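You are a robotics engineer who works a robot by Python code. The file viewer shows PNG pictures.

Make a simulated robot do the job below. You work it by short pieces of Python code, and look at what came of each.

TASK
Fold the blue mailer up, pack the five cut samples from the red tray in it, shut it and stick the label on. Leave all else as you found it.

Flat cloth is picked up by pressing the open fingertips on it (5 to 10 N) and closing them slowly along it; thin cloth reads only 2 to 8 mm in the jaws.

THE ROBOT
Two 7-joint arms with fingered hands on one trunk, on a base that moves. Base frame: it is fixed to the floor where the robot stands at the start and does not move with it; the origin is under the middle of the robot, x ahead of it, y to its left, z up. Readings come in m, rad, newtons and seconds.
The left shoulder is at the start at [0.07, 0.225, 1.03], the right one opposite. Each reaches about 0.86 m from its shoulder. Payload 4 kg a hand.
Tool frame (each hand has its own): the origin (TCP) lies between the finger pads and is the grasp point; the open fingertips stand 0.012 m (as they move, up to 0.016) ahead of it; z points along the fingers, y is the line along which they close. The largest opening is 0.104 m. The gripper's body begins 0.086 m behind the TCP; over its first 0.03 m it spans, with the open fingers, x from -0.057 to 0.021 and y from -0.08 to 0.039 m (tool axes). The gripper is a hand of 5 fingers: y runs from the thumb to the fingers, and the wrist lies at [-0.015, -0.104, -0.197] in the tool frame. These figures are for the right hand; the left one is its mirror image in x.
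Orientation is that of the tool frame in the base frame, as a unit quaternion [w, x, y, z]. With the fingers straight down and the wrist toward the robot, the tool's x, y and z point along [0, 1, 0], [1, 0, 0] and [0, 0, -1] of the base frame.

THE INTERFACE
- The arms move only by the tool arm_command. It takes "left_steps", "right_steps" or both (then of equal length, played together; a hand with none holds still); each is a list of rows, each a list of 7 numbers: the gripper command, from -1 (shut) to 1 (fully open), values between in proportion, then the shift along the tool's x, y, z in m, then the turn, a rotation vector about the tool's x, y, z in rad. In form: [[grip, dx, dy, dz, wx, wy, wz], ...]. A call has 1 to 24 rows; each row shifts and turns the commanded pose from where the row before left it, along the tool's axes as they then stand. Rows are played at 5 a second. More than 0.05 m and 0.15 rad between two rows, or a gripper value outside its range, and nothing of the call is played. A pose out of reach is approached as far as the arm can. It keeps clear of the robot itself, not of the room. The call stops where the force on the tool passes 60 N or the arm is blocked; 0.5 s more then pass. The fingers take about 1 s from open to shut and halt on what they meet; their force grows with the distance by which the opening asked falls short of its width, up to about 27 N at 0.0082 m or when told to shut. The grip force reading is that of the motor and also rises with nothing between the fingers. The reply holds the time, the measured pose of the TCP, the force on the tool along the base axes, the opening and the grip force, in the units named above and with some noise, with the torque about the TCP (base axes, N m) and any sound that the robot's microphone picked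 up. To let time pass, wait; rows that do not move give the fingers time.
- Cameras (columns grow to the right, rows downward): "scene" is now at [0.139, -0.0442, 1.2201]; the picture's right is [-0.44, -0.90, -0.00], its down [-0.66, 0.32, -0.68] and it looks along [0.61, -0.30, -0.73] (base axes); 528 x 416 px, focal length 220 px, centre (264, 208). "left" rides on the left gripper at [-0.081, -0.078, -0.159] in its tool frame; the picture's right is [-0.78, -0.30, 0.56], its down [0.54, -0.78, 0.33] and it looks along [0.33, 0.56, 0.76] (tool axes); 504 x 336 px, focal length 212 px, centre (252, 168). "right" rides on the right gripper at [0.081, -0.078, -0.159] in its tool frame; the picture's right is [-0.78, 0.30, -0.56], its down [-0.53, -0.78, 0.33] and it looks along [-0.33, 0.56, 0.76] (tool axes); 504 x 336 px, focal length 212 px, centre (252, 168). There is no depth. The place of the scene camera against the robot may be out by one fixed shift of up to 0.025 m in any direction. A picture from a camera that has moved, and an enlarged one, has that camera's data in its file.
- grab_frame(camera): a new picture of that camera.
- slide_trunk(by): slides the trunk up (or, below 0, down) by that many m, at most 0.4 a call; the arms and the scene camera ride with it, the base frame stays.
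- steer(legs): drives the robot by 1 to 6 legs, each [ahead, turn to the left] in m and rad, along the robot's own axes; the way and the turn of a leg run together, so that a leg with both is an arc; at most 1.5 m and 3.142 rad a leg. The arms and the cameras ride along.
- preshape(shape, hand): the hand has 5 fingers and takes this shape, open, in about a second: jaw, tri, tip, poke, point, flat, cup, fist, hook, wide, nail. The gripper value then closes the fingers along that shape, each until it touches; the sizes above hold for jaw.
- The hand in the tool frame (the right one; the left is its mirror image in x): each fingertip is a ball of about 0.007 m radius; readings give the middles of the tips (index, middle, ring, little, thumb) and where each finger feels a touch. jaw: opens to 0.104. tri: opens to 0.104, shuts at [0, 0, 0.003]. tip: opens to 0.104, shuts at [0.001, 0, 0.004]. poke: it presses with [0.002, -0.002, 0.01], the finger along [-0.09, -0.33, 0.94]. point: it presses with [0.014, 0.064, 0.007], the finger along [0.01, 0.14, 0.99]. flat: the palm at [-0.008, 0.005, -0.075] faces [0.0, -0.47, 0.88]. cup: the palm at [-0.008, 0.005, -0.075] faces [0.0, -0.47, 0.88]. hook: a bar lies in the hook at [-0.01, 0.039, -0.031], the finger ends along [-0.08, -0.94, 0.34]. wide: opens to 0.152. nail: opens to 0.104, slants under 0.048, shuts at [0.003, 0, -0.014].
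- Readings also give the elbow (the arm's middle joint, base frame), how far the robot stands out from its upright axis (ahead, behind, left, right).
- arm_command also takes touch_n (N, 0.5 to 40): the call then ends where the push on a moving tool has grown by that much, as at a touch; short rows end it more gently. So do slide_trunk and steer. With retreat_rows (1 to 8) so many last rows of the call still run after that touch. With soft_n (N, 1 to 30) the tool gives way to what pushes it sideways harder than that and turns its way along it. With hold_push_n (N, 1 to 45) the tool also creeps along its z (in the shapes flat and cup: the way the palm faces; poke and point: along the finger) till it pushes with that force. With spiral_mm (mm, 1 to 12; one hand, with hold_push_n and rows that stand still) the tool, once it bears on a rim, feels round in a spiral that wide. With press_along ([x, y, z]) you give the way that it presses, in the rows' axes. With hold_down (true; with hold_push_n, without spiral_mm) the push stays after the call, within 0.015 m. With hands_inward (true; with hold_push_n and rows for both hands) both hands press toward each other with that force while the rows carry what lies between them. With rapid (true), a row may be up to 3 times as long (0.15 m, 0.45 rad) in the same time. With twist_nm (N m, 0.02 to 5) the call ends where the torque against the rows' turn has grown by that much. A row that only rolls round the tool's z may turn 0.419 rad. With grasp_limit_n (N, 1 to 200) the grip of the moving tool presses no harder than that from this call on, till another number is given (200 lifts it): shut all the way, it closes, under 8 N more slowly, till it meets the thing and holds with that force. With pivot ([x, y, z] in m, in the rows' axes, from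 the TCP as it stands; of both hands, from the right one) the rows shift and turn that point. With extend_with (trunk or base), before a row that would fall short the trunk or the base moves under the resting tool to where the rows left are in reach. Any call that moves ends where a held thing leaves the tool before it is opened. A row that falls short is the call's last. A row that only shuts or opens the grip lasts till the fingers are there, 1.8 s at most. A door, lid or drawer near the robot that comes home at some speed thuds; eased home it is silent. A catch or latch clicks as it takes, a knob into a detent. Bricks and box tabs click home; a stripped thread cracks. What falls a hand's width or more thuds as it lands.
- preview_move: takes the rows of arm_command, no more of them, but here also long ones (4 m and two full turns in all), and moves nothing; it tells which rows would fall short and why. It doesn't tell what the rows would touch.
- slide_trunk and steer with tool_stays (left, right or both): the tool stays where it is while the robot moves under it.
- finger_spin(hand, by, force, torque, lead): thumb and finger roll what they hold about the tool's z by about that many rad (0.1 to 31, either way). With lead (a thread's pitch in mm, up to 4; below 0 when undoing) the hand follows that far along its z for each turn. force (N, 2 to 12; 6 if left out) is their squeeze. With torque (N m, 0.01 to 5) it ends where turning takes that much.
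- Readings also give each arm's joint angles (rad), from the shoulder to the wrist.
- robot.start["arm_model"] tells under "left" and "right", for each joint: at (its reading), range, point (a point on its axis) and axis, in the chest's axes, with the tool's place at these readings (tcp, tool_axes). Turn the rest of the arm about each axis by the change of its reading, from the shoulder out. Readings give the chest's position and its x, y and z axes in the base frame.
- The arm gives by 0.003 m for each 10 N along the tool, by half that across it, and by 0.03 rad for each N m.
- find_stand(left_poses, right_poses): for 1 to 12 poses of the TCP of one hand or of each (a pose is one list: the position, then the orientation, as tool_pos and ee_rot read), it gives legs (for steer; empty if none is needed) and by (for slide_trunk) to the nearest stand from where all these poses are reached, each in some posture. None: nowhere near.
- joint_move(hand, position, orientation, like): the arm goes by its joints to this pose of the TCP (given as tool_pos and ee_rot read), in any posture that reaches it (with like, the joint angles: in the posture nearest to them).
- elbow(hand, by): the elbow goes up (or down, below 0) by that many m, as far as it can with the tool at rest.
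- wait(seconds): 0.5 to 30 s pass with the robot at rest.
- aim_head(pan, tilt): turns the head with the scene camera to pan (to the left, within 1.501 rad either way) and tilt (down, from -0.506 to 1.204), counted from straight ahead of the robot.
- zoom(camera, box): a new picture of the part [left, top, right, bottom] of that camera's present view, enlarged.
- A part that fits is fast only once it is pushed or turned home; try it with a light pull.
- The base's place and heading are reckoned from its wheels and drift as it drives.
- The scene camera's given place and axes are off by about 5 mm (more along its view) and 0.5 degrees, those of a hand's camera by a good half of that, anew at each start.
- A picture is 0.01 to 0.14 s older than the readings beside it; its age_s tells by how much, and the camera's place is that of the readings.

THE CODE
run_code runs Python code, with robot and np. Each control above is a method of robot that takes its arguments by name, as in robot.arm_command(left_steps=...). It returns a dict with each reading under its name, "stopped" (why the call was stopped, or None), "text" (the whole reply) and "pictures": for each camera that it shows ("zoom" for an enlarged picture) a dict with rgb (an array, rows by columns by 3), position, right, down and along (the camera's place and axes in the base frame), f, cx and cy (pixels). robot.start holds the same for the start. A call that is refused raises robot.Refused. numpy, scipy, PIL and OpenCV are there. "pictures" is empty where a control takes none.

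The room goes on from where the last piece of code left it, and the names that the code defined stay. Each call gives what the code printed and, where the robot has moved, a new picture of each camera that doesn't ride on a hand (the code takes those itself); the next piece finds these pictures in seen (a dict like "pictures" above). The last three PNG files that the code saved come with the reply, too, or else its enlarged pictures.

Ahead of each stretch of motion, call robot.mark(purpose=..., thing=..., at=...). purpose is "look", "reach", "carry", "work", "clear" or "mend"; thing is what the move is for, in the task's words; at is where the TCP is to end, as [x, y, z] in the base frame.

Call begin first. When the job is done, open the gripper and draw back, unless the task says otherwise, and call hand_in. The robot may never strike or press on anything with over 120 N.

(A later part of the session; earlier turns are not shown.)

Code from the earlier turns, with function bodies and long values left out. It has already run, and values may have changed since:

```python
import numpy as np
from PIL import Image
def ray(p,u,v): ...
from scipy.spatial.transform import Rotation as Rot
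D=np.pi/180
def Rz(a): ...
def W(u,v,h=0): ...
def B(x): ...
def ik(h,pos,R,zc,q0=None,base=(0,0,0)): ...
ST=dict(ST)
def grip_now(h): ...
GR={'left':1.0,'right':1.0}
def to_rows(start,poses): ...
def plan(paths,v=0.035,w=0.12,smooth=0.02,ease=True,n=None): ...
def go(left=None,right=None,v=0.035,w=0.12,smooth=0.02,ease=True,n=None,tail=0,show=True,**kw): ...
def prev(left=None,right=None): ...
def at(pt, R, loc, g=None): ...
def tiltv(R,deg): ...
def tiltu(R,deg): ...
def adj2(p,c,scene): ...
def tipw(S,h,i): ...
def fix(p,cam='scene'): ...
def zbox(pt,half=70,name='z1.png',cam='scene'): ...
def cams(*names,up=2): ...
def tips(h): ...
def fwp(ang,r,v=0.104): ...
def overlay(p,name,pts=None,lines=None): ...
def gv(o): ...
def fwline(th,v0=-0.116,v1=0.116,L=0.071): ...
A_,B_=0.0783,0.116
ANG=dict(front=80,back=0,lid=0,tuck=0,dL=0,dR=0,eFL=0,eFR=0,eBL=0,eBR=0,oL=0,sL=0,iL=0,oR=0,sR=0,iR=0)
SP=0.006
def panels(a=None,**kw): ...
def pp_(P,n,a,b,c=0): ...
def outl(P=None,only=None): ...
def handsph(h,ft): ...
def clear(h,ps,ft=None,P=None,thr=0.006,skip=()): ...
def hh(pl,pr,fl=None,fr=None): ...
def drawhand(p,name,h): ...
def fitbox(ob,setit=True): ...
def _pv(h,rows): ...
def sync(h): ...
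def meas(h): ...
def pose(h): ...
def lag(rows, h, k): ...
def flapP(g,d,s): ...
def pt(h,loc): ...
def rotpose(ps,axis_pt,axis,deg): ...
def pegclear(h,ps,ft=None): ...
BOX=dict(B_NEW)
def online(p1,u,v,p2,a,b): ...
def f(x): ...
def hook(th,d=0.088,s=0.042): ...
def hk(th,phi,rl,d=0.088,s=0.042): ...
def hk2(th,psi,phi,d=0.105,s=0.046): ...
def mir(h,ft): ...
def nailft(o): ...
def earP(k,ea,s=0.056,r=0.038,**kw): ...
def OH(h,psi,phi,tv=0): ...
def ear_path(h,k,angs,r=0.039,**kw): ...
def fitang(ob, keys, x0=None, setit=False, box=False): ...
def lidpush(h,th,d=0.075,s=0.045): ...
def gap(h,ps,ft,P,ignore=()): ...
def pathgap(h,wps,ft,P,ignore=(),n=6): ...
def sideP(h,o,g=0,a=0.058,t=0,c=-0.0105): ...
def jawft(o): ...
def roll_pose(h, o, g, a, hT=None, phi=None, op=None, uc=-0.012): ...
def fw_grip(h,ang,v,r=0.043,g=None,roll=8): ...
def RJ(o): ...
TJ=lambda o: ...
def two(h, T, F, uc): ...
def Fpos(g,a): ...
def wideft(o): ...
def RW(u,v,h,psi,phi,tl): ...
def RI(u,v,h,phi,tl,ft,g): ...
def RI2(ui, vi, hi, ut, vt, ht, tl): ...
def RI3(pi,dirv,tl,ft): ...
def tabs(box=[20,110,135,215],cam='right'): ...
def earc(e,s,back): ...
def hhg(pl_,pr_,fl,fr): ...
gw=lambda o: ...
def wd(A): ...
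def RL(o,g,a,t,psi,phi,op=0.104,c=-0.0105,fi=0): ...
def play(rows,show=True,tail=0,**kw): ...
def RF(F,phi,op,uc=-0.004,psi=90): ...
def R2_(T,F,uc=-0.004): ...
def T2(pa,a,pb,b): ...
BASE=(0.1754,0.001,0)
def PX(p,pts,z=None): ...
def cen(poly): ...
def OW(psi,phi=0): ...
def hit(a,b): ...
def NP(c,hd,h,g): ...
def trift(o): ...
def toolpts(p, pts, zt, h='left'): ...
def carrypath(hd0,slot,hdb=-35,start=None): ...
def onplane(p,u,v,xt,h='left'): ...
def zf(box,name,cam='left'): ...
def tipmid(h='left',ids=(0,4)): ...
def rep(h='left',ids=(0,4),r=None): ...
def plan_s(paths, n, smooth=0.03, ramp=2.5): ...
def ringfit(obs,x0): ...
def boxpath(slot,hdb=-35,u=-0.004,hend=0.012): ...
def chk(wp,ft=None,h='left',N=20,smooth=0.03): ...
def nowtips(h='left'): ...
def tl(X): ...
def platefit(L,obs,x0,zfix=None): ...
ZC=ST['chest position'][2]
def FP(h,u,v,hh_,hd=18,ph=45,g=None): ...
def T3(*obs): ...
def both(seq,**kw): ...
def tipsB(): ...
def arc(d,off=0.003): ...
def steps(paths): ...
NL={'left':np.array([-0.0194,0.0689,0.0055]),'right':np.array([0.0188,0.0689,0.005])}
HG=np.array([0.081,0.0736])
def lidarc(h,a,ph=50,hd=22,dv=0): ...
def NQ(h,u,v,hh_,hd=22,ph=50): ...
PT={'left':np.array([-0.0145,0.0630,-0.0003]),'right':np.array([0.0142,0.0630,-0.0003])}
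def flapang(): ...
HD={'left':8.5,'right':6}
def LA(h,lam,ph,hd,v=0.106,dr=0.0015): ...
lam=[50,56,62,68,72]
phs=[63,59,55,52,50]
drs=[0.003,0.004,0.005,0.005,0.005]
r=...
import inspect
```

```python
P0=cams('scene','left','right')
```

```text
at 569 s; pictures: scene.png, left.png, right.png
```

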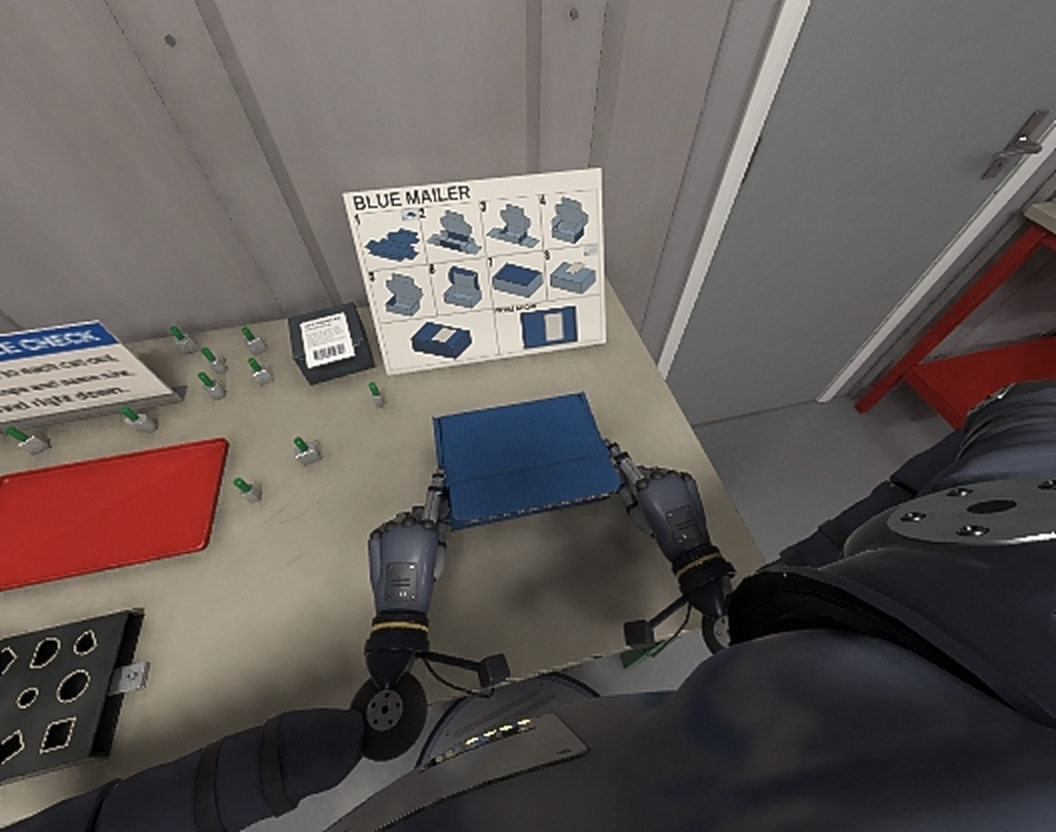

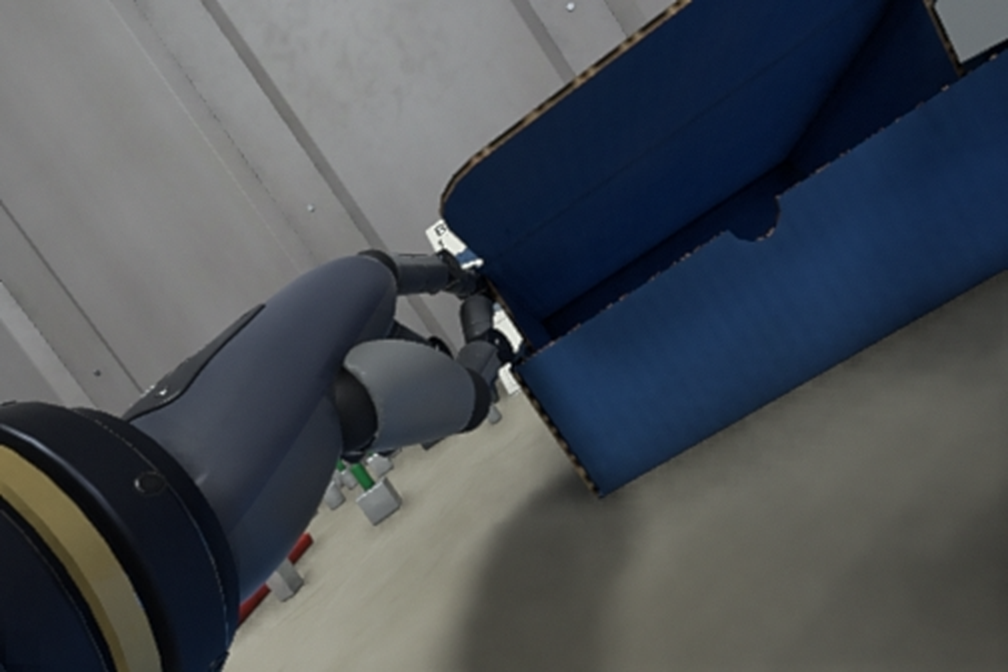

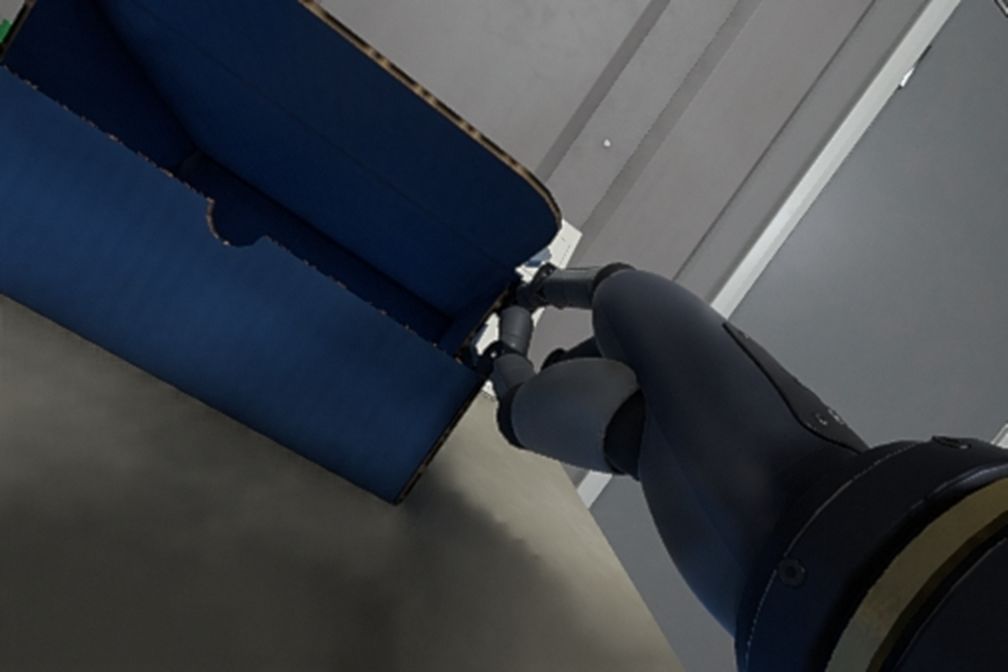

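```python
ANG.update(lid=74,dL=90,dR=90,tuck=0)
P=panels()
for p,n in zip(P0,['o0.png','o1.png','o2.png']):overlay(p,n,lines=outl(P,only=('lid','tuck','dL','dR','front','oL','oR')))
print(pp_(P,'lid',0,0),B(pp_(P,'lid',0,0)),B(pp_(P,'tuck',0,0)),B(pp_(P,'tuck',0.067,0)),SP,A_,B_)
```

```text
[ 0.68899154 -0.1909621   0.93690544] [ 8.08686030e-02 -1.42764383e-17  7.35551649e-02] [-5.89367049e-02 -4.93172093e-18  1.18980663e-01] [-1.22657492e-01  2.75518803e-18  1.39684802e-01] 0.006 0.0783 0.116
at 569 s; pictures: o0.png, o1.png, o2.png
```

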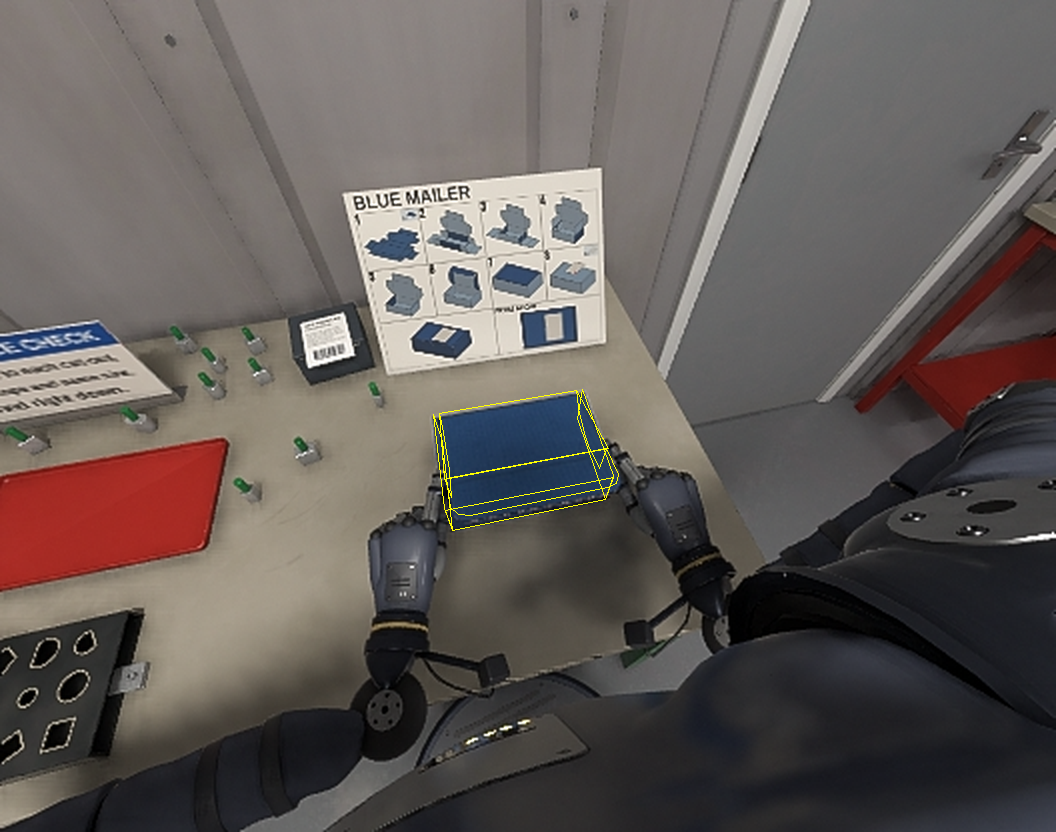

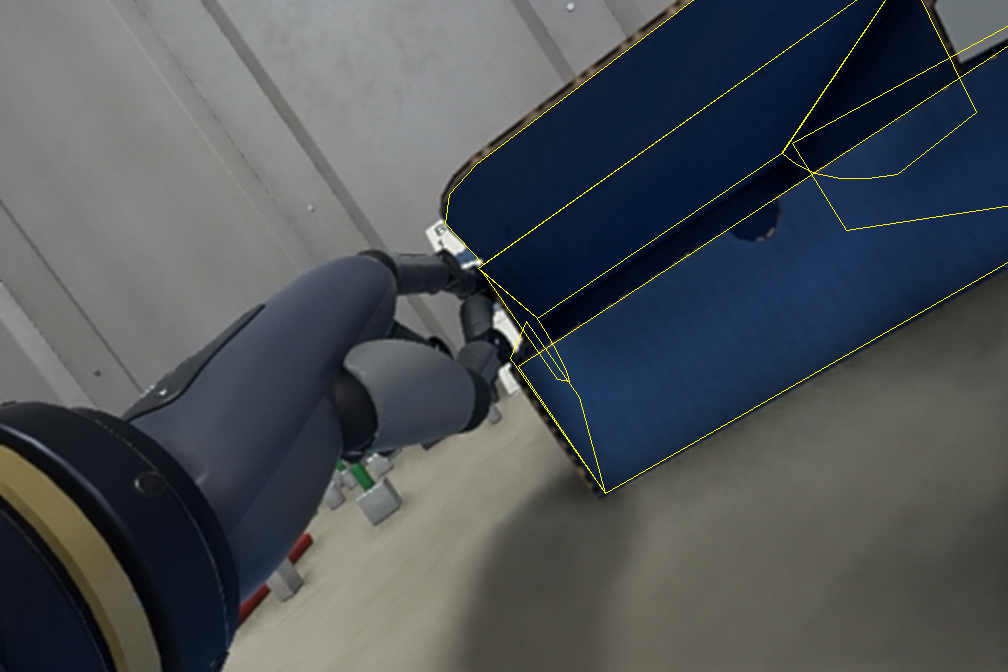

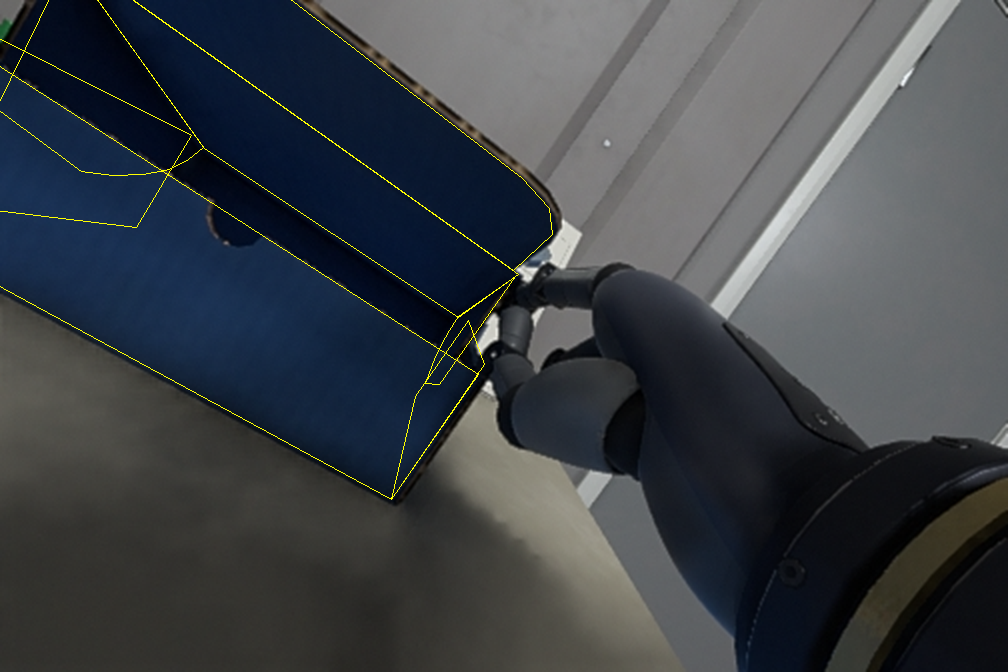

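```python
def dd(t):return np.array([-np.sin(t*D),np.cos(t*D)])
def nn_(t):return np.array([np.cos(t*D),np.sin(t*D)])
def CR(l):return HG+0.147*dd(l)
def TK(l,tau,r_,c=0.0105):return CR(l)+r_*dd(l+tau)+c*nn_(l+tau)
def LP(l,tau=0):return panels(lid=l+2,tuck=tau)
fl,fr=ST['left_fingertips'],ST['right_fingertips']
for h in('left','right'):
    print(h,B(pose(h)[0]+pose(h)[1]@PT[h]).round(4),B(LA(h,72,50,HD[h]+3,dr=0.005)[0]+LA(h,72,50,HD[h]+3,dr=0.005)[1]@PT[h]).round(4))
    for l,ph in((72,50),(64,51),(56,52),(47,53)):
        ps=LA(h,l,ph,HD[h]+3,dr=0.005)
        print('  ',l,clear(h,ps,P=LP(l),thr=0.004),np.round(ik(h,ps[0],ps[1],ZC,ST[h+'_joint angles'],BASE)[1:3],2))
print('prop')
for l in(46,48,50):
  for hd,ph in((45,55),(45,52),(55,55)):
    ps=FP('right',-0.022,0.100,0.080,hd,ph)
    print(l,hd,ph,clear('right',ps,P=LP(l),thr=0.008),np.round(ik('right',ps[0],ps[1],ZC,ST['right_joint angles'],BASE)[1:3],2))
for l in(46,48,50):
    P=LP(l);print(l,B(pp_(P,'dR',0.0625,0.118)).round(4),B(pp_(P,'dR',0.0625,0.063)).round(4))
```

```text
left [-0.0412  0.106   0.1054] [-0.0412  0.106   0.1054]
   72 lid/idx:-3 lid/idxT:1 dL/idx:-8 dL/idxT:-6 tuck/idx:-0 [0.   0.55]
   64 lid/idx:-1 lid/idxT:1 dL/idx:-8 dL/idxT:-6 tuck/idx:1 [0.   0.52]
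   56 lid/idx:1 lid/idxT:1 dL/idx:-8 dL/idxT:-6 tuck/idx:4 [0.  0.5]
   47 lid/idx:2 lid/idxT:1 dL/idx:-8 dL/idxT:-6 [0.   0.48]
right [-0.0412 -0.106   0.1054] [-0.0412 -0.106   0.1054]
   72 lid/idx:-1 lid/idxT:4 dR/idx:-8 dR/idxT:-6 tuck/idx:0 [0.01 0.38]
   64 lid/idx:1 lid/idxT:4 dR/idx:-8 dR/idxT:-6 tuck/idx:3 [0.01 0.34]
   56 lid/idx:4 lid/idxT:3 dR/idx:-8 dR/idxT:-6 [0.01 0.3 ]
   47 lid/idxT:3 dR/idx:-8 dR/idxT:-6 [0.01 0.27]
prop
46 45 55 eFR/thumb:1 eFR/thumbT:-1 dR/idx:0 dR/idxT:3 oR/idx:2 oR/idxT:8 oR/thumb:1 oR/thumbT:-1 sR/idx:-4 sR/idxT:2 sR/thumbT:4 iR/idx:-3 iR/idxT:-1 [0.   0.81]
46 45 52 eFR/thumb:1 eFR/thumbT:0 dR/idx:-0 dR/idxT:3 oR/idx:2 oR/idxT:8 oR/thumb:1 oR/thumbT:-1 sR/idx:-3 sR/idxT:2 sR/thumb:8 sR/thumbT:3 iR/idx:-3 iR/idxT:-1 [0.   0.76]
46 55 55 eFR/thumb:6 eFR/thumbT:4 dR/idx:-1 dR/idxT:3 oR/idx:1 oR/idxT:8 oR/thumb:6 oR/thumbT:4 sR/idx:-4 sR/idxT:2 iR/idx:-3 iR/idxT:-1 [0.   0.93]
48 45 55 eFR/thumb:1 eFR/thumbT:-1 dR/idx:-3 dR/idxT:1 oR/idx:2 oR/idxT:8 oR/thumb:1 oR/thumbT:-1 sR/idx:-4 sR/idxT:2 sR/thumbT:4 iR/idx:-3 iR/idxT:-1 [0.   0.81]
48 45 52 eFR/thumb:1 eFR/thumbT:0 dR/idx:-3 dR/idxT:1 oR/idx:2 oR/idxT:8 oR/thumb:1 oR/thumbT:-1 sR/idx:-3 sR/idxT:2 sR/thumb:8 sR/thumbT:3 iR/idx:-3 iR/idxT:-1 [0.   0.76]
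48 55 55 eFR/thumb:6 eFR/thumbT:4 dR/idx:-4 dR/idxT:1 oR/idx:1 oR/idxT:8 oR/thumb:6 oR/thumbT:4 sR/idx:-4 sR/idxT:2 iR/idx:-3 iR/idxT:-1 [0.   0.93]
50 45 55 eFR/thumb:1 eFR/thumbT:-1 dR/idx:-6 dR/idxT:0 oR/idx:2 oR/idxT:8 oR/thumb:1 oR/thumbT:-1 sR/idx:-4 sR/idxT:2 sR/thumbT:4 iR/idx:-3 iR/idxT:-1 [0.   0.81]
50 45 52 eFR/thumb:1 eFR/thumbT:0 dR/idx:-7 dR/idxT:-0 oR/idx:2 oR/idxT:8 oR/thumb:1 oR/thumbT:-1 sR/idx:-3 sR/idxT:2 sR/thumb:8 sR/thumbT:3 iR/idx:-3 iR/idxT:-1 [0.   0.76]
50 55 55 eFR/thumb:6 eFR/thumbT:4 dR/idx:-7 dR/idxT:0 oR/idx:1 oR/idxT:8 oR/thumb:6 oR/thumbT:4 sR/idx:-4 sR/idxT:2 iR/idx:-3 iR/idxT:-1 [0.   0.93]
46 [-0.0474 -0.108   0.1106] [-0.0079 -0.108   0.0724]
48 [-0.0486 -0.108   0.1061] [-0.0078 -0.108   0.0693]
50 [-0.0497 -0.108   0.1015] [-0.0076 -0.108   0.0662]
at 569 s; pictures: none, as the robot has not moved
```

```python
lams=[70,66,61,56,51,48,47]
wp={h:[LA(h,l,50+(72-l)*(3/25 if h=='right' else -2/25),HD[h]+3,dr=0.005) for l in lams] for h in('left','right')}
robot.mark(purpose='work',thing='lid of the blue mailer',at=wp['left'][-1][0].tolist())
r=play(steps(wp),tail=2);tipsB()
P0=cams('scene','left','right')
P=LP(47)
for p,n in zip(P0,['o0.png','o1.png','o2.png']):overlay(p,n,lines=outl(P,only=('lid','tuck','dL','dR','front','oL','oR')))
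```

```text
t 571.8 stopped: None
  left box [-0.0524  0.1328  0.1091] F [2.9, 12.1, 1.4] T [-0.64, 0.14, 0.55] op 0.096 ff 0.1 q [ 0.51  0.53 -1.59  2.1  -0.99 -1.2   1.57]
  right box [-0.051  -0.1311  0.1017] F [-1.7, -12.3, -4.4] T [0.53, 0.04, -0.5] op 0.096 ff 0.1 q [ 0.57  1.25 -1.95  2.24  1.86  1.6  -0.94]
   > left_mean force: [3.9, 12.9, 2.1]
   > left_touch: [[-0.0176, 0.0636, 0.0044], -, -, -, -]
   > right_mean force: [-2.81, -12.01, -3.1]
   > right_touch: [[0.0181, 0.0663, 0.0044], -, -, -, -]
   > left joints allow a turn about the tool's z of: [2.443, -1.745]
   > right joints allow a turn about the tool's z of: [2.793, -1.571]
left idx [-0.0146  0.1132  0.1541] tool [-0.0134, 0.0604, 0.0005] touch [[-0.0176, 0.0636, 0.0044], None, None, None, None] Fmean [ 1.1 13.4  2.1]
right idx [-0.0159 -0.1126  0.15  ] tool [0.0142, 0.0608, 0.0002] touch [[0.0181, 0.0663, 0.0044], None, None, None, None] Fmean [ -0.2 -12.3  -3.1]
at 572 s; pictures: scene, o0.png, o1.png, o2.png
```

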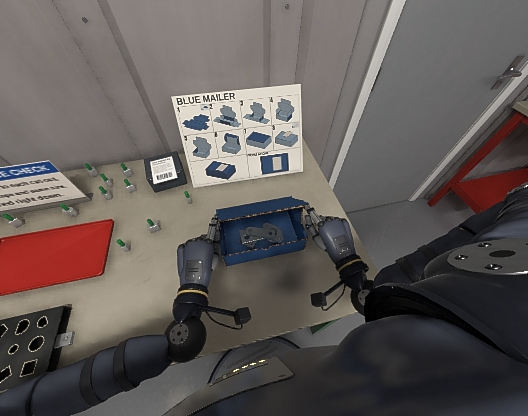

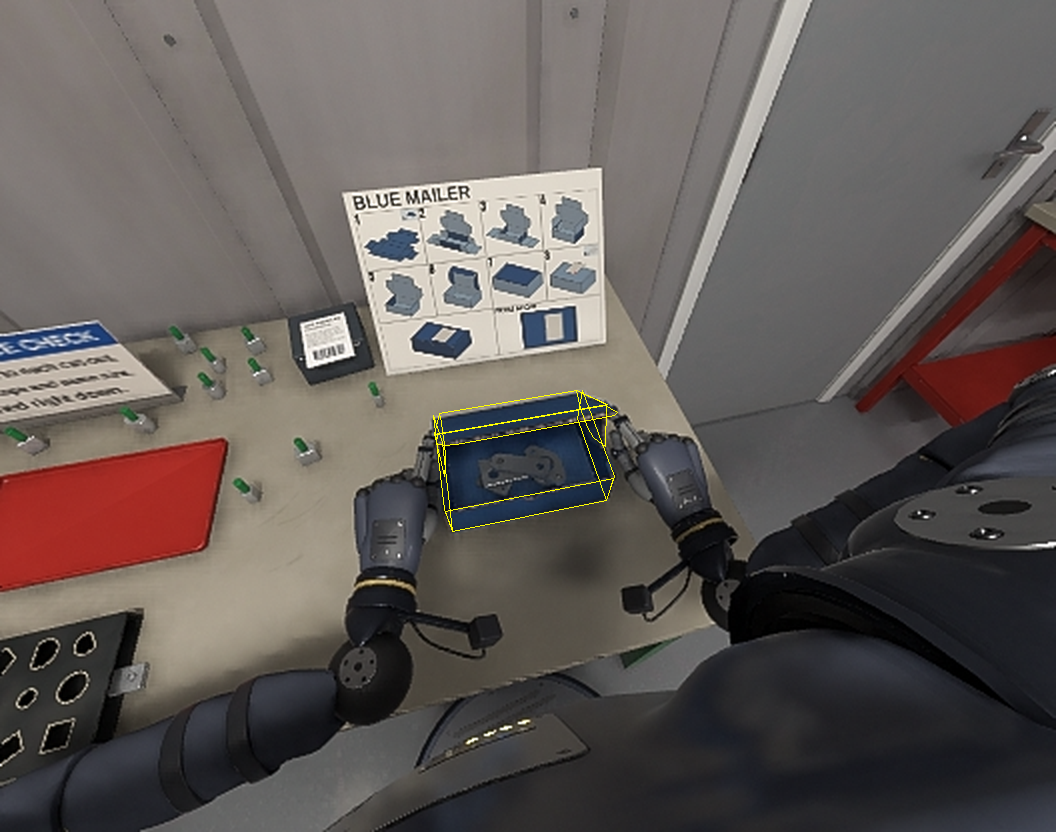

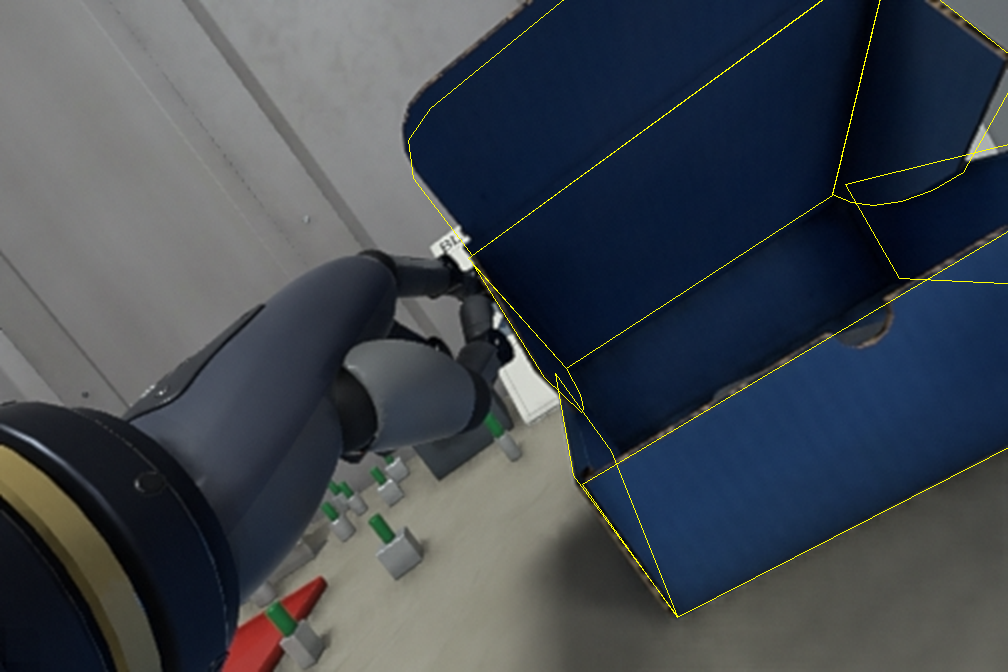

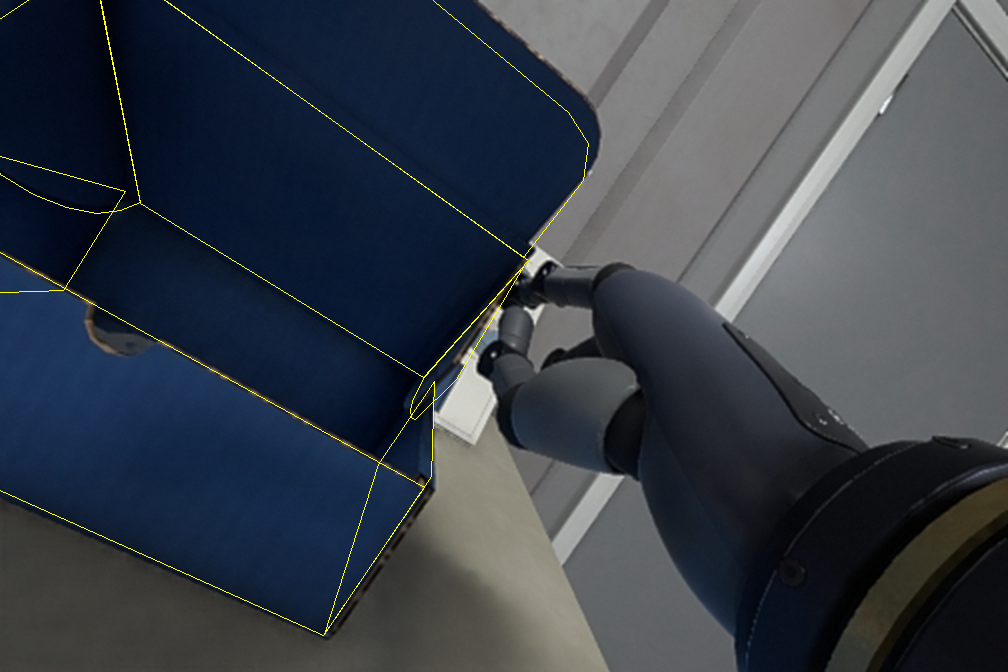

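```python
za=zf([384,0,504,120],'z1.png','left');zb=zf([170,100,320,250],'z2.png','right');zc_=zbox(W(0,-0.05,0.1),45,'z3.png')
from PIL import ImageEnhance
for n in('z1.png','z2.png','z3.png'):
    im=Image.open(n);a=np.array(im).astype(float)/255;Image.fromarray((a**0.6*255).astype(np.uint8)).save(n);print(im.size)
```

```text
(1008, 672)
(1008, 672)
(1056, 832)
at 572 s; pictures: z1.png, z2.png, z3.png
```

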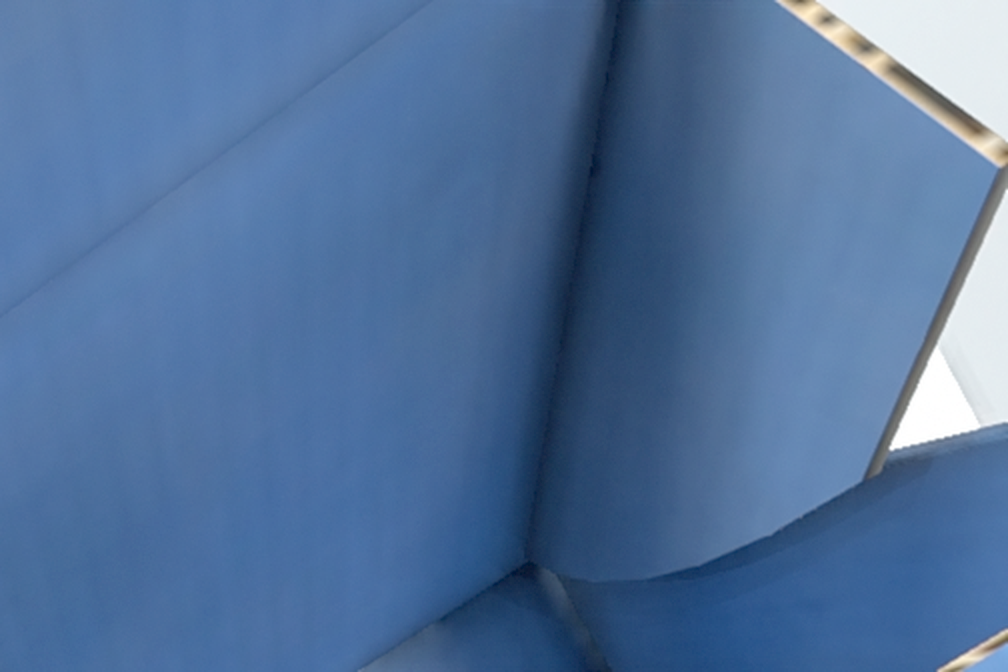

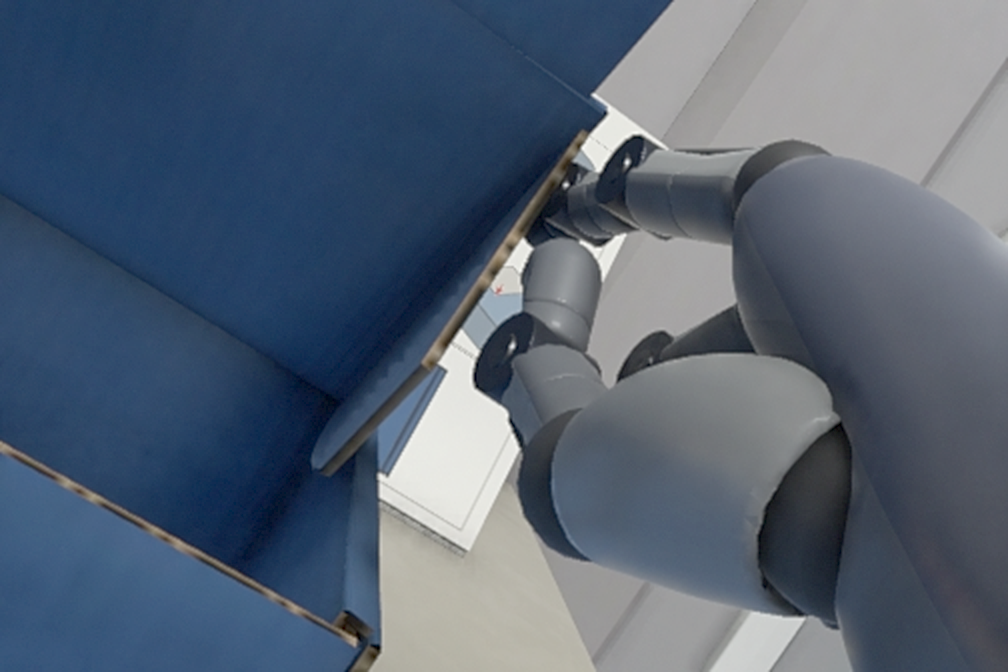

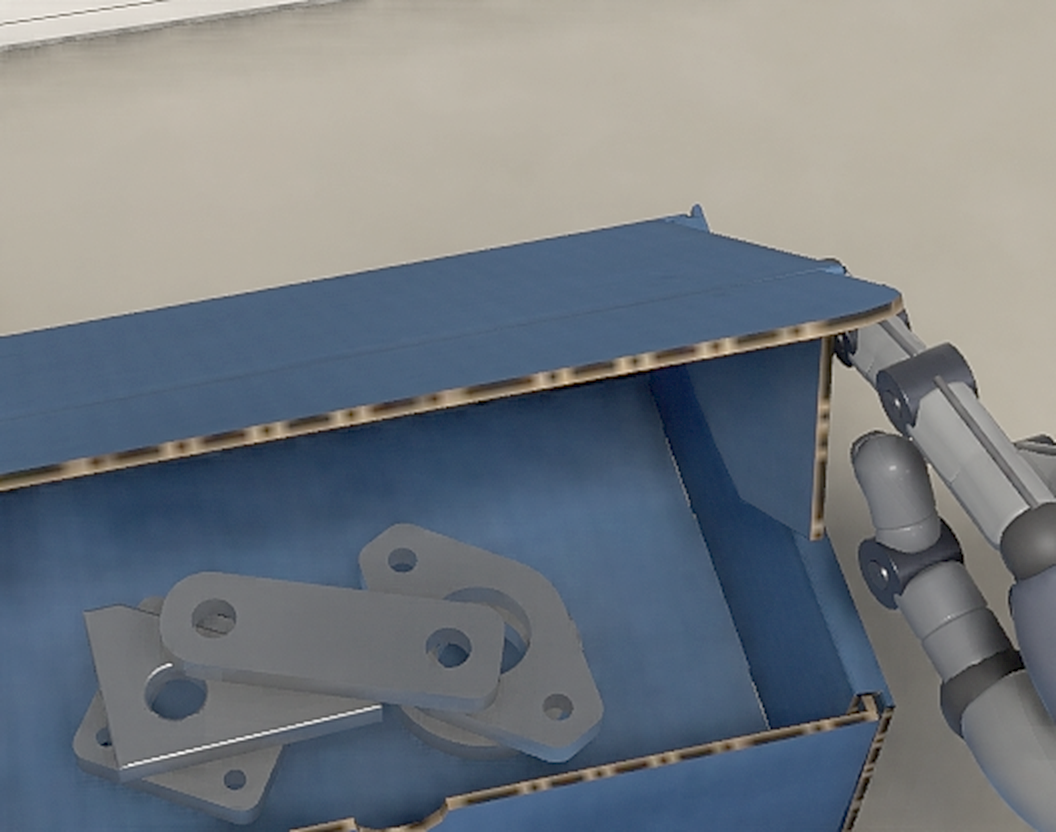

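```python
print('flap corner',T3((za,1002,166),(zb,424,366)),T3((za,1002,166),(zb,424,366),(zc_,811,538)))
print('flap low back corner',T3((za,866,478),(zb,314,468)))
print('hinge end',T3((za,528,560),(zb,336,398)))
# intersections with plane v=const
def onv(p,x,y,v):
    o,d=ray(p,x/2,y/2);ob=B(o);db=Rz(-BOX['a'])@d;return (ob+db*(v-ob[1])/db[1]).round(4)
print('crease end',T3((zb,606,112),(zc_,846,270)),onv(zb,594,100,-0.105))
print('tuck corner',T3((P0[2],598,135),(zc_,900,305)))
print('notch',T3((P0[1],890,303),(P0[2],153,343)),T3((P0[1],835,335),(P0[2],90,308)),T3((P0[1],868,346),(P0[2],112,352)))
# crease line: left cam & right cam
for p,pts in((P0[1],[(680,88),(760,30)]),(P0[2],[(350,112),(440,180)]),(za,[(0,316),(430,0)]),(zb,[(455,0),(594,100)])):
    for q in pts:print((B(p['position'])).round(3),(Rz(-BOX['a'])@ray(p,q[0]/2,q[1]/2)[1]).round(4))
```

```text
flap corner (array([-0.0494, -0.1027,  0.1142]), array([0.0001, 0.0001])) (array([-0.0517, -0.1016,  0.1143]), array([0.001 , 0.0007, 0.0007]))
flap low back corner (array([-0.0163, -0.0993,  0.0757]), array([0.0005, 0.0005]))
hinge end (array([ 0.0686, -0.1014,  0.0728]), array([0., 0.]))
crease end (array([-0.0274, -0.1079,  0.1802]), array([0., 0.])) [-0.0208 -0.105   0.182 ]
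tuck corner (array([-0.0684, -0.0975,  0.2237]), array([0.0008, 0.0008]))
notch (array([-0.0799, -0.0102,  0.0709]), array([0.0006, 0.0006])) (array([-0.0806,  0.0103,  0.0713]), array([0.0007, 0.0007])) (array([-0.0757,  0.0006,  0.0591]), array([0.0004, 0.0004]))
[-0.236  0.082  0.154] [ 0.9051 -0.4108  0.1098]
[-0.236  0.082  0.154] [ 0.8384 -0.5357  0.1003]
[-0.237 -0.076  0.142] [0.9303 0.3222 0.1754]
[-0.237 -0.076  0.142] [0.977  0.114  0.1805]
[-0.236  0.082  0.154] [ 0.9307 -0.3486  0.1109]
[-0.236  0.082  0.154] [ 0.8039 -0.5871  0.0954]
[-0.237 -0.076  0.142] [0.9824 0.0408 0.1824]
[-0.237 -0.076  0.142] [ 0.9746 -0.1302  0.1822]
at 572 s; pictures: none, as the robot has not moved
```

```python
src=inspect.getsource(panels).replace('(.147,-.108),(.147,.108)','(.152,-.108),(.152,.108)').replace('o+0.147*e','o+0.152*e').replace('(0.0625,0.118),(0,0.143)','(0.0625,0.121),(0,0.147)').replace('(0.0625,0.063)','(0.0625,0.068)')
exec(src)
def CR(l):return HG+0.152*dd(l)
ANG.update(lid=47.5)
P=LP(45.5);print(B(pp_(P,'dR',0.0625,0.121)).round(4),B(pp_(P,'tuck',0,0)).round(4),B(pp_(P,'tuck',0.067,0)).round(4))
fl,fr=ST['left_fingertips'],ST['right_fingertips']
pr=FP('right',-0.031,0.097,0.081,55,55)
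print('prop',clear('right',pr,P=P,thr=0.008))
qr=ik('right',pr[0],pr[1],ZC,ST['right_joint angles'],BASE);print(qr)
for v,hd,ph in((0,0,42),(-0.03,10,42),(-0.03,20,42),(-0.05,20,42),(-0.03,15,50),(-0.03,15,35)):
    print('left',v,hd,ph)
    q=ST['left_joint angles']
    for l,tau,rr in((45.5,0,0.058),(47,30,0.053),(47,60,0.048),(47,100,0.04),(60,100,0.04),(70,100,0.04)):
        t=TK(l,tau,rr);ps=FP('left',t[0],v,t[1],hd,ph);s=ik('left',ps[0],ps[1],ZC,q,BASE);q=s[0]
        print('   ',l,tau,t.round(3),clear('left',ps,P=LP(l,tau),thr=0.01),'|',hh(ps,pr),np.round(s[1:3],2),np.round(s[3],2))
```

```text
[-0.0492 -0.108   0.1138] [-0.0275 -0.      0.1801] [-0.0753  0.      0.2271]
prop eFR/thumb:3 eFR/thumbT:1 dR/idx:4 oR/idx:5 oR/thumb:3 oR/thumbT:1 sR/idx:-1 sR/idxT:5 sR/thumbT:5 iR/idx:0 iR/idxT:3
(array([-0.04868609,  1.26618888, -1.05175106,  1.61283559,  0.7152983 ,
        1.03774638,  0.10567733]), np.float64(0.001304321000135662), np.float64(0.9004344090927356), array([ 0.07410527, -0.53451816,  1.18677416]))
left 0 0 42
    45.5 0 [-0.061  0.228] tuck/idx:-3 tuck/idxT:-2 | hands 165 idx/idx [0.01 0.33] [0.05 0.18 0.98]
    47 30 [-0.079  0.199] tuck/idx:-0 tuck/idxT:-2 | hands 147 idx/idx [0.01 0.38] [0.03 0.2  0.98]
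    47 60 [-0.079  0.173] tuck/idx:2 tuck/idxT:-1 | hands 130 idx/idx [0.01 0.41] [0.03 0.21 0.97]
    47 100 [-0.061  0.149] tuck/idx:5 tuck/idxT:0 | hands 110 idx/idx [0.01 0.42] [0.05 0.21 0.97]
    60 100 [-0.074  0.116] tuck/idx:5 tuck/idxT:1 | hands 100 idx/idx [0.01 0.45] [0.04 0.22 0.97]
    70 100 [-0.079  0.088] front/idxT:8 tuck/idx:5 tuck/idxT:1 | hands 97 idx/idx [0.01 0.46] [0.04 0.22 0.97]
left -0.03 10 42
    45.5 0 [-0.061  0.228] tuck/idx:-3 tuck/idxT:-2 | hands 148 idx/idx [0.01 0.37] [0.08 0.2  0.97]
    47 30 [-0.079  0.199] tuck/idx:-0 tuck/idxT:-2 | hands 128 idx/idx [0.01 0.42] [0.06 0.21 0.97]
    47 60 [-0.079  0.173] tuck/idx:2 tuck/idxT:-1 | hands 109 idx/idx [0.01 0.45] [0.06 0.22 0.97]
    47 100 [-0.061  0.149] tuck/idx:4 tuck/idxT:0 | hands 88 idx/idx [0.01 0.46] [0.07 0.23 0.97]
    60 100 [-0.074  0.116] tuck/idx:5 tuck/idxT:1 | hands 75 idx/idx [0.   0.49] [0.06 0.23 0.97]
    70 100 [-0.079  0.088] front/idxT:8 tuck/idx:5 tuck/idxT:1 | hands 71 idx/idx [0.  0.5] [0.06 0.24 0.97]
left -0.03 20 42
    45.5 0 [-0.061  0.228] tuck/idx:-2 tuck/idxT:-2 | hands 148 idx/idx [0.01 0.31] [0.12 0.24 0.98]
    47 30 [-0.079  0.199] tuck/idx:0 tuck/idxT:-2 | hands 128 idx/idx [0.01 0.34] [0.09 0.25 0.97]
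    47 60 [-0.079  0.173] tuck/idx:2 tuck/idxT:-1 | hands 109 idx/idx [0.01 0.41] [0.08 0.26 0.97]
    47 100 [-0.061  0.149] tuck/idx:4 tuck/idxT:-0 | hands 88 idx/idx [0.   0.49] [0.1  0.26 0.98]
    60 100 [-0.074  0.116] tuck/idx:4 tuck/idxT:0 | hands 75 idx/idx [0.   0.57] [0.08 0.27 0.98]
    70 100 [-0.079  0.088] front/idxT:8 tuck/idx:4 tuck/idxT:1 | hands 71 idx/idx [0.   0.61] [0.07 0.27 0.98]
left -0.05 20 42
    45.5 0 [-0.061  0.228] tuck/idx:-2 tuck/idxT:-2 | hands 139 idx/idx [0.01 0.36] [0.12 0.22 0.98]
    47 30 [-0.079  0.199] tuck/idx:0 tuck/idxT:-2 | hands 118 idx/idx [0.01 0.4 ] [0.09 0.23 0.97]
    47 60 [-0.079  0.173] tuck/idx:2 tuck/idxT:-1 | hands 97 idx/idx [0.   0.46] [0.09 0.24 0.97]
    47 100 [-0.061  0.149] tuck/idx:4 tuck/idxT:-0 | hands 74 idx/idx [0.   0.52] [0.1  0.24 0.97]
    60 100 [-0.074  0.116] tuck/idx:4 tuck/idxT:0 | hands 60 idx/idx [0.   0.54] [0.08 0.25 0.97]
    70 100 [-0.079  0.088] front/idxT:8 tuck/idx:4 tuck/idxT:1 | hands 55 idx/idx [0.   0.55] [0.08 0.26 0.97]
left -0.03 15 50
    45.5 0 [-0.061  0.228] tuck/idx:-4 tuck/idxT:-2 | hands 148 idx/idx [0.01 0.42] [0.1  0.23 0.97]
    47 30 [-0.079  0.199] tuck/idx:-1 tuck/idxT:-2 | hands 128 idx/idx [0.   0.46] [0.07 0.25 0.97]
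    47 60 [-0.079  0.173] tuck/idx:2 tuck/idxT:-2 | hands 109 idx/idx [0.   0.53] [0.07 0.25 0.97]
    47 100 [-0.061  0.149] tuck/idx:4 tuck/idxT:-0 | hands 87 idx/idx [0.   0.54] [0.08 0.25 0.97]
    60 100 [-0.074  0.116] tuck/idx:4 tuck/idxT:0 | hands 74 idx/idx [0.   0.56] [0.07 0.26 0.97]
    70 100 [-0.079  0.088] front/idx:10 front/idxT:8 tuck/idx:4 tuck/idxT:1 | hands 71 idx/idx [0.   0.57] [0.07 0.26 0.97]
left -0.03 15 35
    45.5 0 [-0.061  0.228] tuck/idx:-2 tuck/idxT:-2 | hands 148 idx/idx [0.01 0.31] [0.1  0.19 0.98]
    47 30 [-0.079  0.199] tuck/idx:1 tuck/idxT:-2 | hands 129 idx/idx [0.01 0.33] [0.07 0.21 0.97]
    47 60 [-0.079  0.173] tuck/idx:3 tuck/idxT:-1 | hands 110 idx/idx [0.01 0.39] [0.07 0.23 0.97]
    47 100 [-0.061  0.149] tuck/idx:4 tuck/idxT:0 | hands 88 idx/idx [0.01 0.47] [0.09 0.23 0.97]
    60 100 [-0.074  0.116] tuck/idx:5 tuck/idxT:1 | hands 75 idx/idx [0.   0.52] [0.07 0.24 0.97]
    70 100 [-0.079  0.088] front/idxT:8 tuck/idx:5 tuck/idxT:1 | hands 71 idx/idx [0.   0.54] [0.07 0.25 0.97]
at 572 s; pictures: none, as the robot has not moved
```

```python
def tl(v,t,hd=15,ph=40):return FP('left',t[0],v,t[1],hd,ph)
wl=[FP('left',-0.017,0.128,0.160,11.5,48),FP('left',-0.040,0.136,0.215,12,44),FP('left',-0.046,0.100,0.248,13,41),tl(-0.03,TK(45.5,0,0.058,0.021))]
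wr=[FP('right',-0.017,0.128,0.153,10,53),FP('right',-0.034,0.140,0.125,35,54),FP('right',-0.047,0.125,0.101,62,55)]
rows=plan_s({'left':wl,'right':wr},13,smooth=0.015,ramp=2)
def walk(rows):
    out={}
    for h,rs in rows.items():
        p,R=pose(h);L=[]
        for x in rs:p=p+R@np.array(x[1:4]);R=R@Rot.from_rotvec(x[4:7]).as_matrix();L.append((p,R))
        out[h]=L
    return out
def show(rows,P,thr=0.008):
    w=walk(rows)
    for i in range(len(next(iter(w.values())))):
        s=''
        for h in w:s+=f"{h[0]} {B(w[h][i][0]+w[h][i][1]@PT[h]).round(3)} {clear(h,w[h][i],P=P(i) if callable(P) else P,thr=thr)} | "
        print(i,s,hh(w['left'][i] if 'left' in w else pose('left'),w['right'][i] if 'right' in w else pose('right')))
    for h,rs in rows.items():a=np.array(rs);print(h,'max',np.linalg.norm(a[:,1:4],axis=1).max().round(3),np.linalg.norm(a[:,4:],axis=1).max().round(3))
show(rows,P)
print(robot.preview_move(left_steps=rows['left'],right_steps=rows['right'])['text'][:600])
```

```text
0 l [-0.016  0.112  0.156] lid/idx:7 lid/idxT:6 dL/idx:-4 dL/idxT:-5 | r [-0.016 -0.113  0.154] lid/idxT:7 dR/idx:-5 dR/idxT:-5 |  hands 119 cam/cam
1 l [-0.019  0.126  0.164]  | r [-0.018 -0.128  0.151]  |  hands 162 cam/cam
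2 l [-0.027  0.131  0.184]  | r [-0.021 -0.131  0.145]  |  hands 197 cam/cam
3 l [-0.035  0.134  0.204]  | r [-0.024 -0.133  0.14 ]  |  hands 232 cam/cam
4 l [-0.041  0.127  0.223]  | r [-0.028 -0.136  0.134]  |  hands 259 cam/cam
5 l [-0.044  0.11   0.239]  | r [-0.032 -0.138  0.128]  |  hands 260 idx/idx
6 l [-0.047  0.089  0.247]  | r [-0.035 -0.138  0.123]  |  hands 246 idx/idx
7 l [-0.048  0.065  0.245]  | r [-0.037 -0.135  0.119]  |  hands 224 idx/idx
8 l [-0.05   0.041  0.242]  | r [-0.039 -0.132  0.114]  |  hands 203 idx/idx
9 l [-0.051  0.017  0.24 ]  | r [-0.042 -0.13   0.11 ]  |  hands 184 idx/idx
10 l [-0.053 -0.006  0.238]  | r [-0.044 -0.127  0.105]  |  hands 167 idx/idx
11 l [-0.054 -0.024  0.236]  | r [-0.046 -0.126  0.102]  |  hands 156 idx/idx
12 l [-0.054 -0.03   0.236]  | r [-0.047 -0.125  0.101]  |  hands 152 idx/idx
left max 0.024 0.028
right max 0.017 0.087
left hand would fall short: row 10, 11, 12, 13 (row 10: the arm would meet the robot's body; short by 0.024 m and 0.0 rad; the last pose is in reach with the trunk moved by 0.1 m; with extend_with the robot looks for a place from which the rows are in reach)
left fingertips at the last pose, as now bent (base frame): [[0.552, -0.193, 1.099], [0.481, -0.13, 1.099], [0.483, -0.114, 1.101], [0.486, -0.102, 1.104], [0.512, -0.177, 1.099]]
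right fingertips at the last pose, as now bent (base frame): [[0.538, -0.286, 0.965], [0.5, -0.369, 0.94], [0.508, -0.383, 0.94], [0.515, -0.393, 0.942], [0.509,
at 572 s; pictures: scene
```

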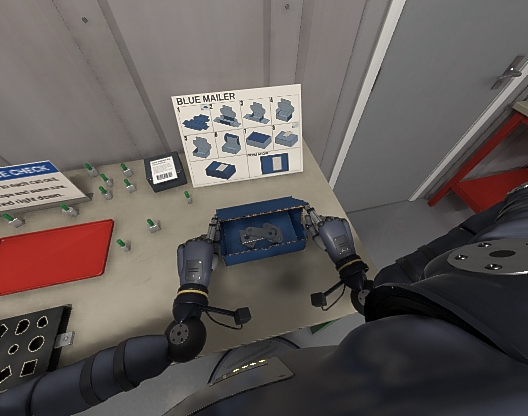

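```python
def pvw(h,wps):
    rs=to_rows(pose(h),[(w[0],w[1],GR[h]) for w in wps])
    return robot.preview_move(**{h+'_steps':rs})['text'].split('\n')[0][:230]
arc=((45.5,0,0.058),(47,30,0.053),(47,60,0.048),(47,100,0.04),(60,100,0.04),(72,100,0.04))
for v,hd,ph in((-0.03,30,40),(-0.03,40,40),(-0.01,25,40),(-0.01,35,40),(0,20,40),(-0.03,25,30),(-0.03,45,45)):
    w=[FP('left',-0.040,0.136,0.215,12,44),tl(v,TK(45.5,0,0.058,0.021),hd,ph)]+[tl(v,TK(*a),hd,ph) for a in arc]
    print(v,hd,ph,pvw('left',w))
    print('    ',clear('left',w[2],P=LP(45.5,0),thr=0.012),'|',clear('left',w[5],P=LP(47,100),thr=0.012),'|',clear('left',w[7],P=LP(72,100),thr=0.012),min(ik('left',x[0],x[1],ZC,ST['left_joint angles'],BASE)[2] for x in w).round(2))
```

```text
-0.03 30 40 every row is in reach
     tuck/idx:-1 tuck/idxT:-2 tuck/mid:9 tuck/ring:8 tuck/lit:11 | tuck/idx:4 tuck/idxT:-0 | front/idx:5 front/idxT:2 tuck/idx:4 tuck/idxT:1 0.11
-0.03 40 40 every row is in reach
     tuck/idx:-1 tuck/idxT:-1 tuck/mid:2 tuck/ring:-1 tuck/lit:1 | tuck/idx:3 tuck/idxT:-0 | front/idx:5 front/idxT:2 tuck/idx:3 tuck/idxT:0 0.11
-0.01 25 40 left hand would fall short: row 4, 5 (row 4: the arm would meet the robot's body; short by 0.019 m and 0.0 rad; another posture of the arm reaches the last pose; with extend_with the robot looks for a place from which the rows are
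     tuck/idx:-2 tuck/idxT:-2 | tuck/idx:4 tuck/idxT:-0 | front/idx:5 front/idxT:2 tuck/idx:4 tuck/idxT:1 0.11
-0.01 35 40 every row is in reach
     tuck/idx:-1 tuck/idxT:-1 tuck/mid:5 tuck/ring:3 tuck/lit:5 | tuck/idx:3 tuck/idxT:-0 | front/idx:5 front/idxT:2 tuck/idx:3 tuck/idxT:1 0.11
0 20 40 left hand would fall short: row 3, 4, 5, 6, 7, 8 (row 3: the arm would meet the robot's body; short by 0.006 m and 0.0 rad; another posture of the arm reaches the last pose; with extend_with the robot looks for a place from which 
     tuck/idx:-2 tuck/idxT:-2 | tuck/idx:4 tuck/idxT:0 | front/idx:5 front/idxT:2 tuck/idx:4 tuck/idxT:1 0.11
-0.03 25 30 left hand would fall short: row 4, 5 (row 4: the arm would meet the robot's body; short by 0.007 m and 0.0 rad; another posture of the arm reaches the last pose; with extend_with the robot looks for a place from which the rows are
     tuck/idx:-1 tuck/idxT:-2 | tuck/idx:4 tuck/idxT:0 | front/idx:6 front/idxT:2 tuck/idx:4 tuck/idxT:1 0.11
-0.03 45 45 every row is in reach
     tuck/idx:-1 tuck/idxT:-1 tuck/mid:-4 tuck/ring:-8 tuck/lit:-8 tuck/thumbT:10 | tuck/idx:3 tuck/idxT:-1 tuck/ring:9 tuck/lit:8 | front/idx:5 front/idxT:2 front/ring:8 front/lit:7 tuck/idx:3 tuck/idxT:0 tuck/ring:10 tuck/lit:7 0.11
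at 572 s; pictures: scene
```

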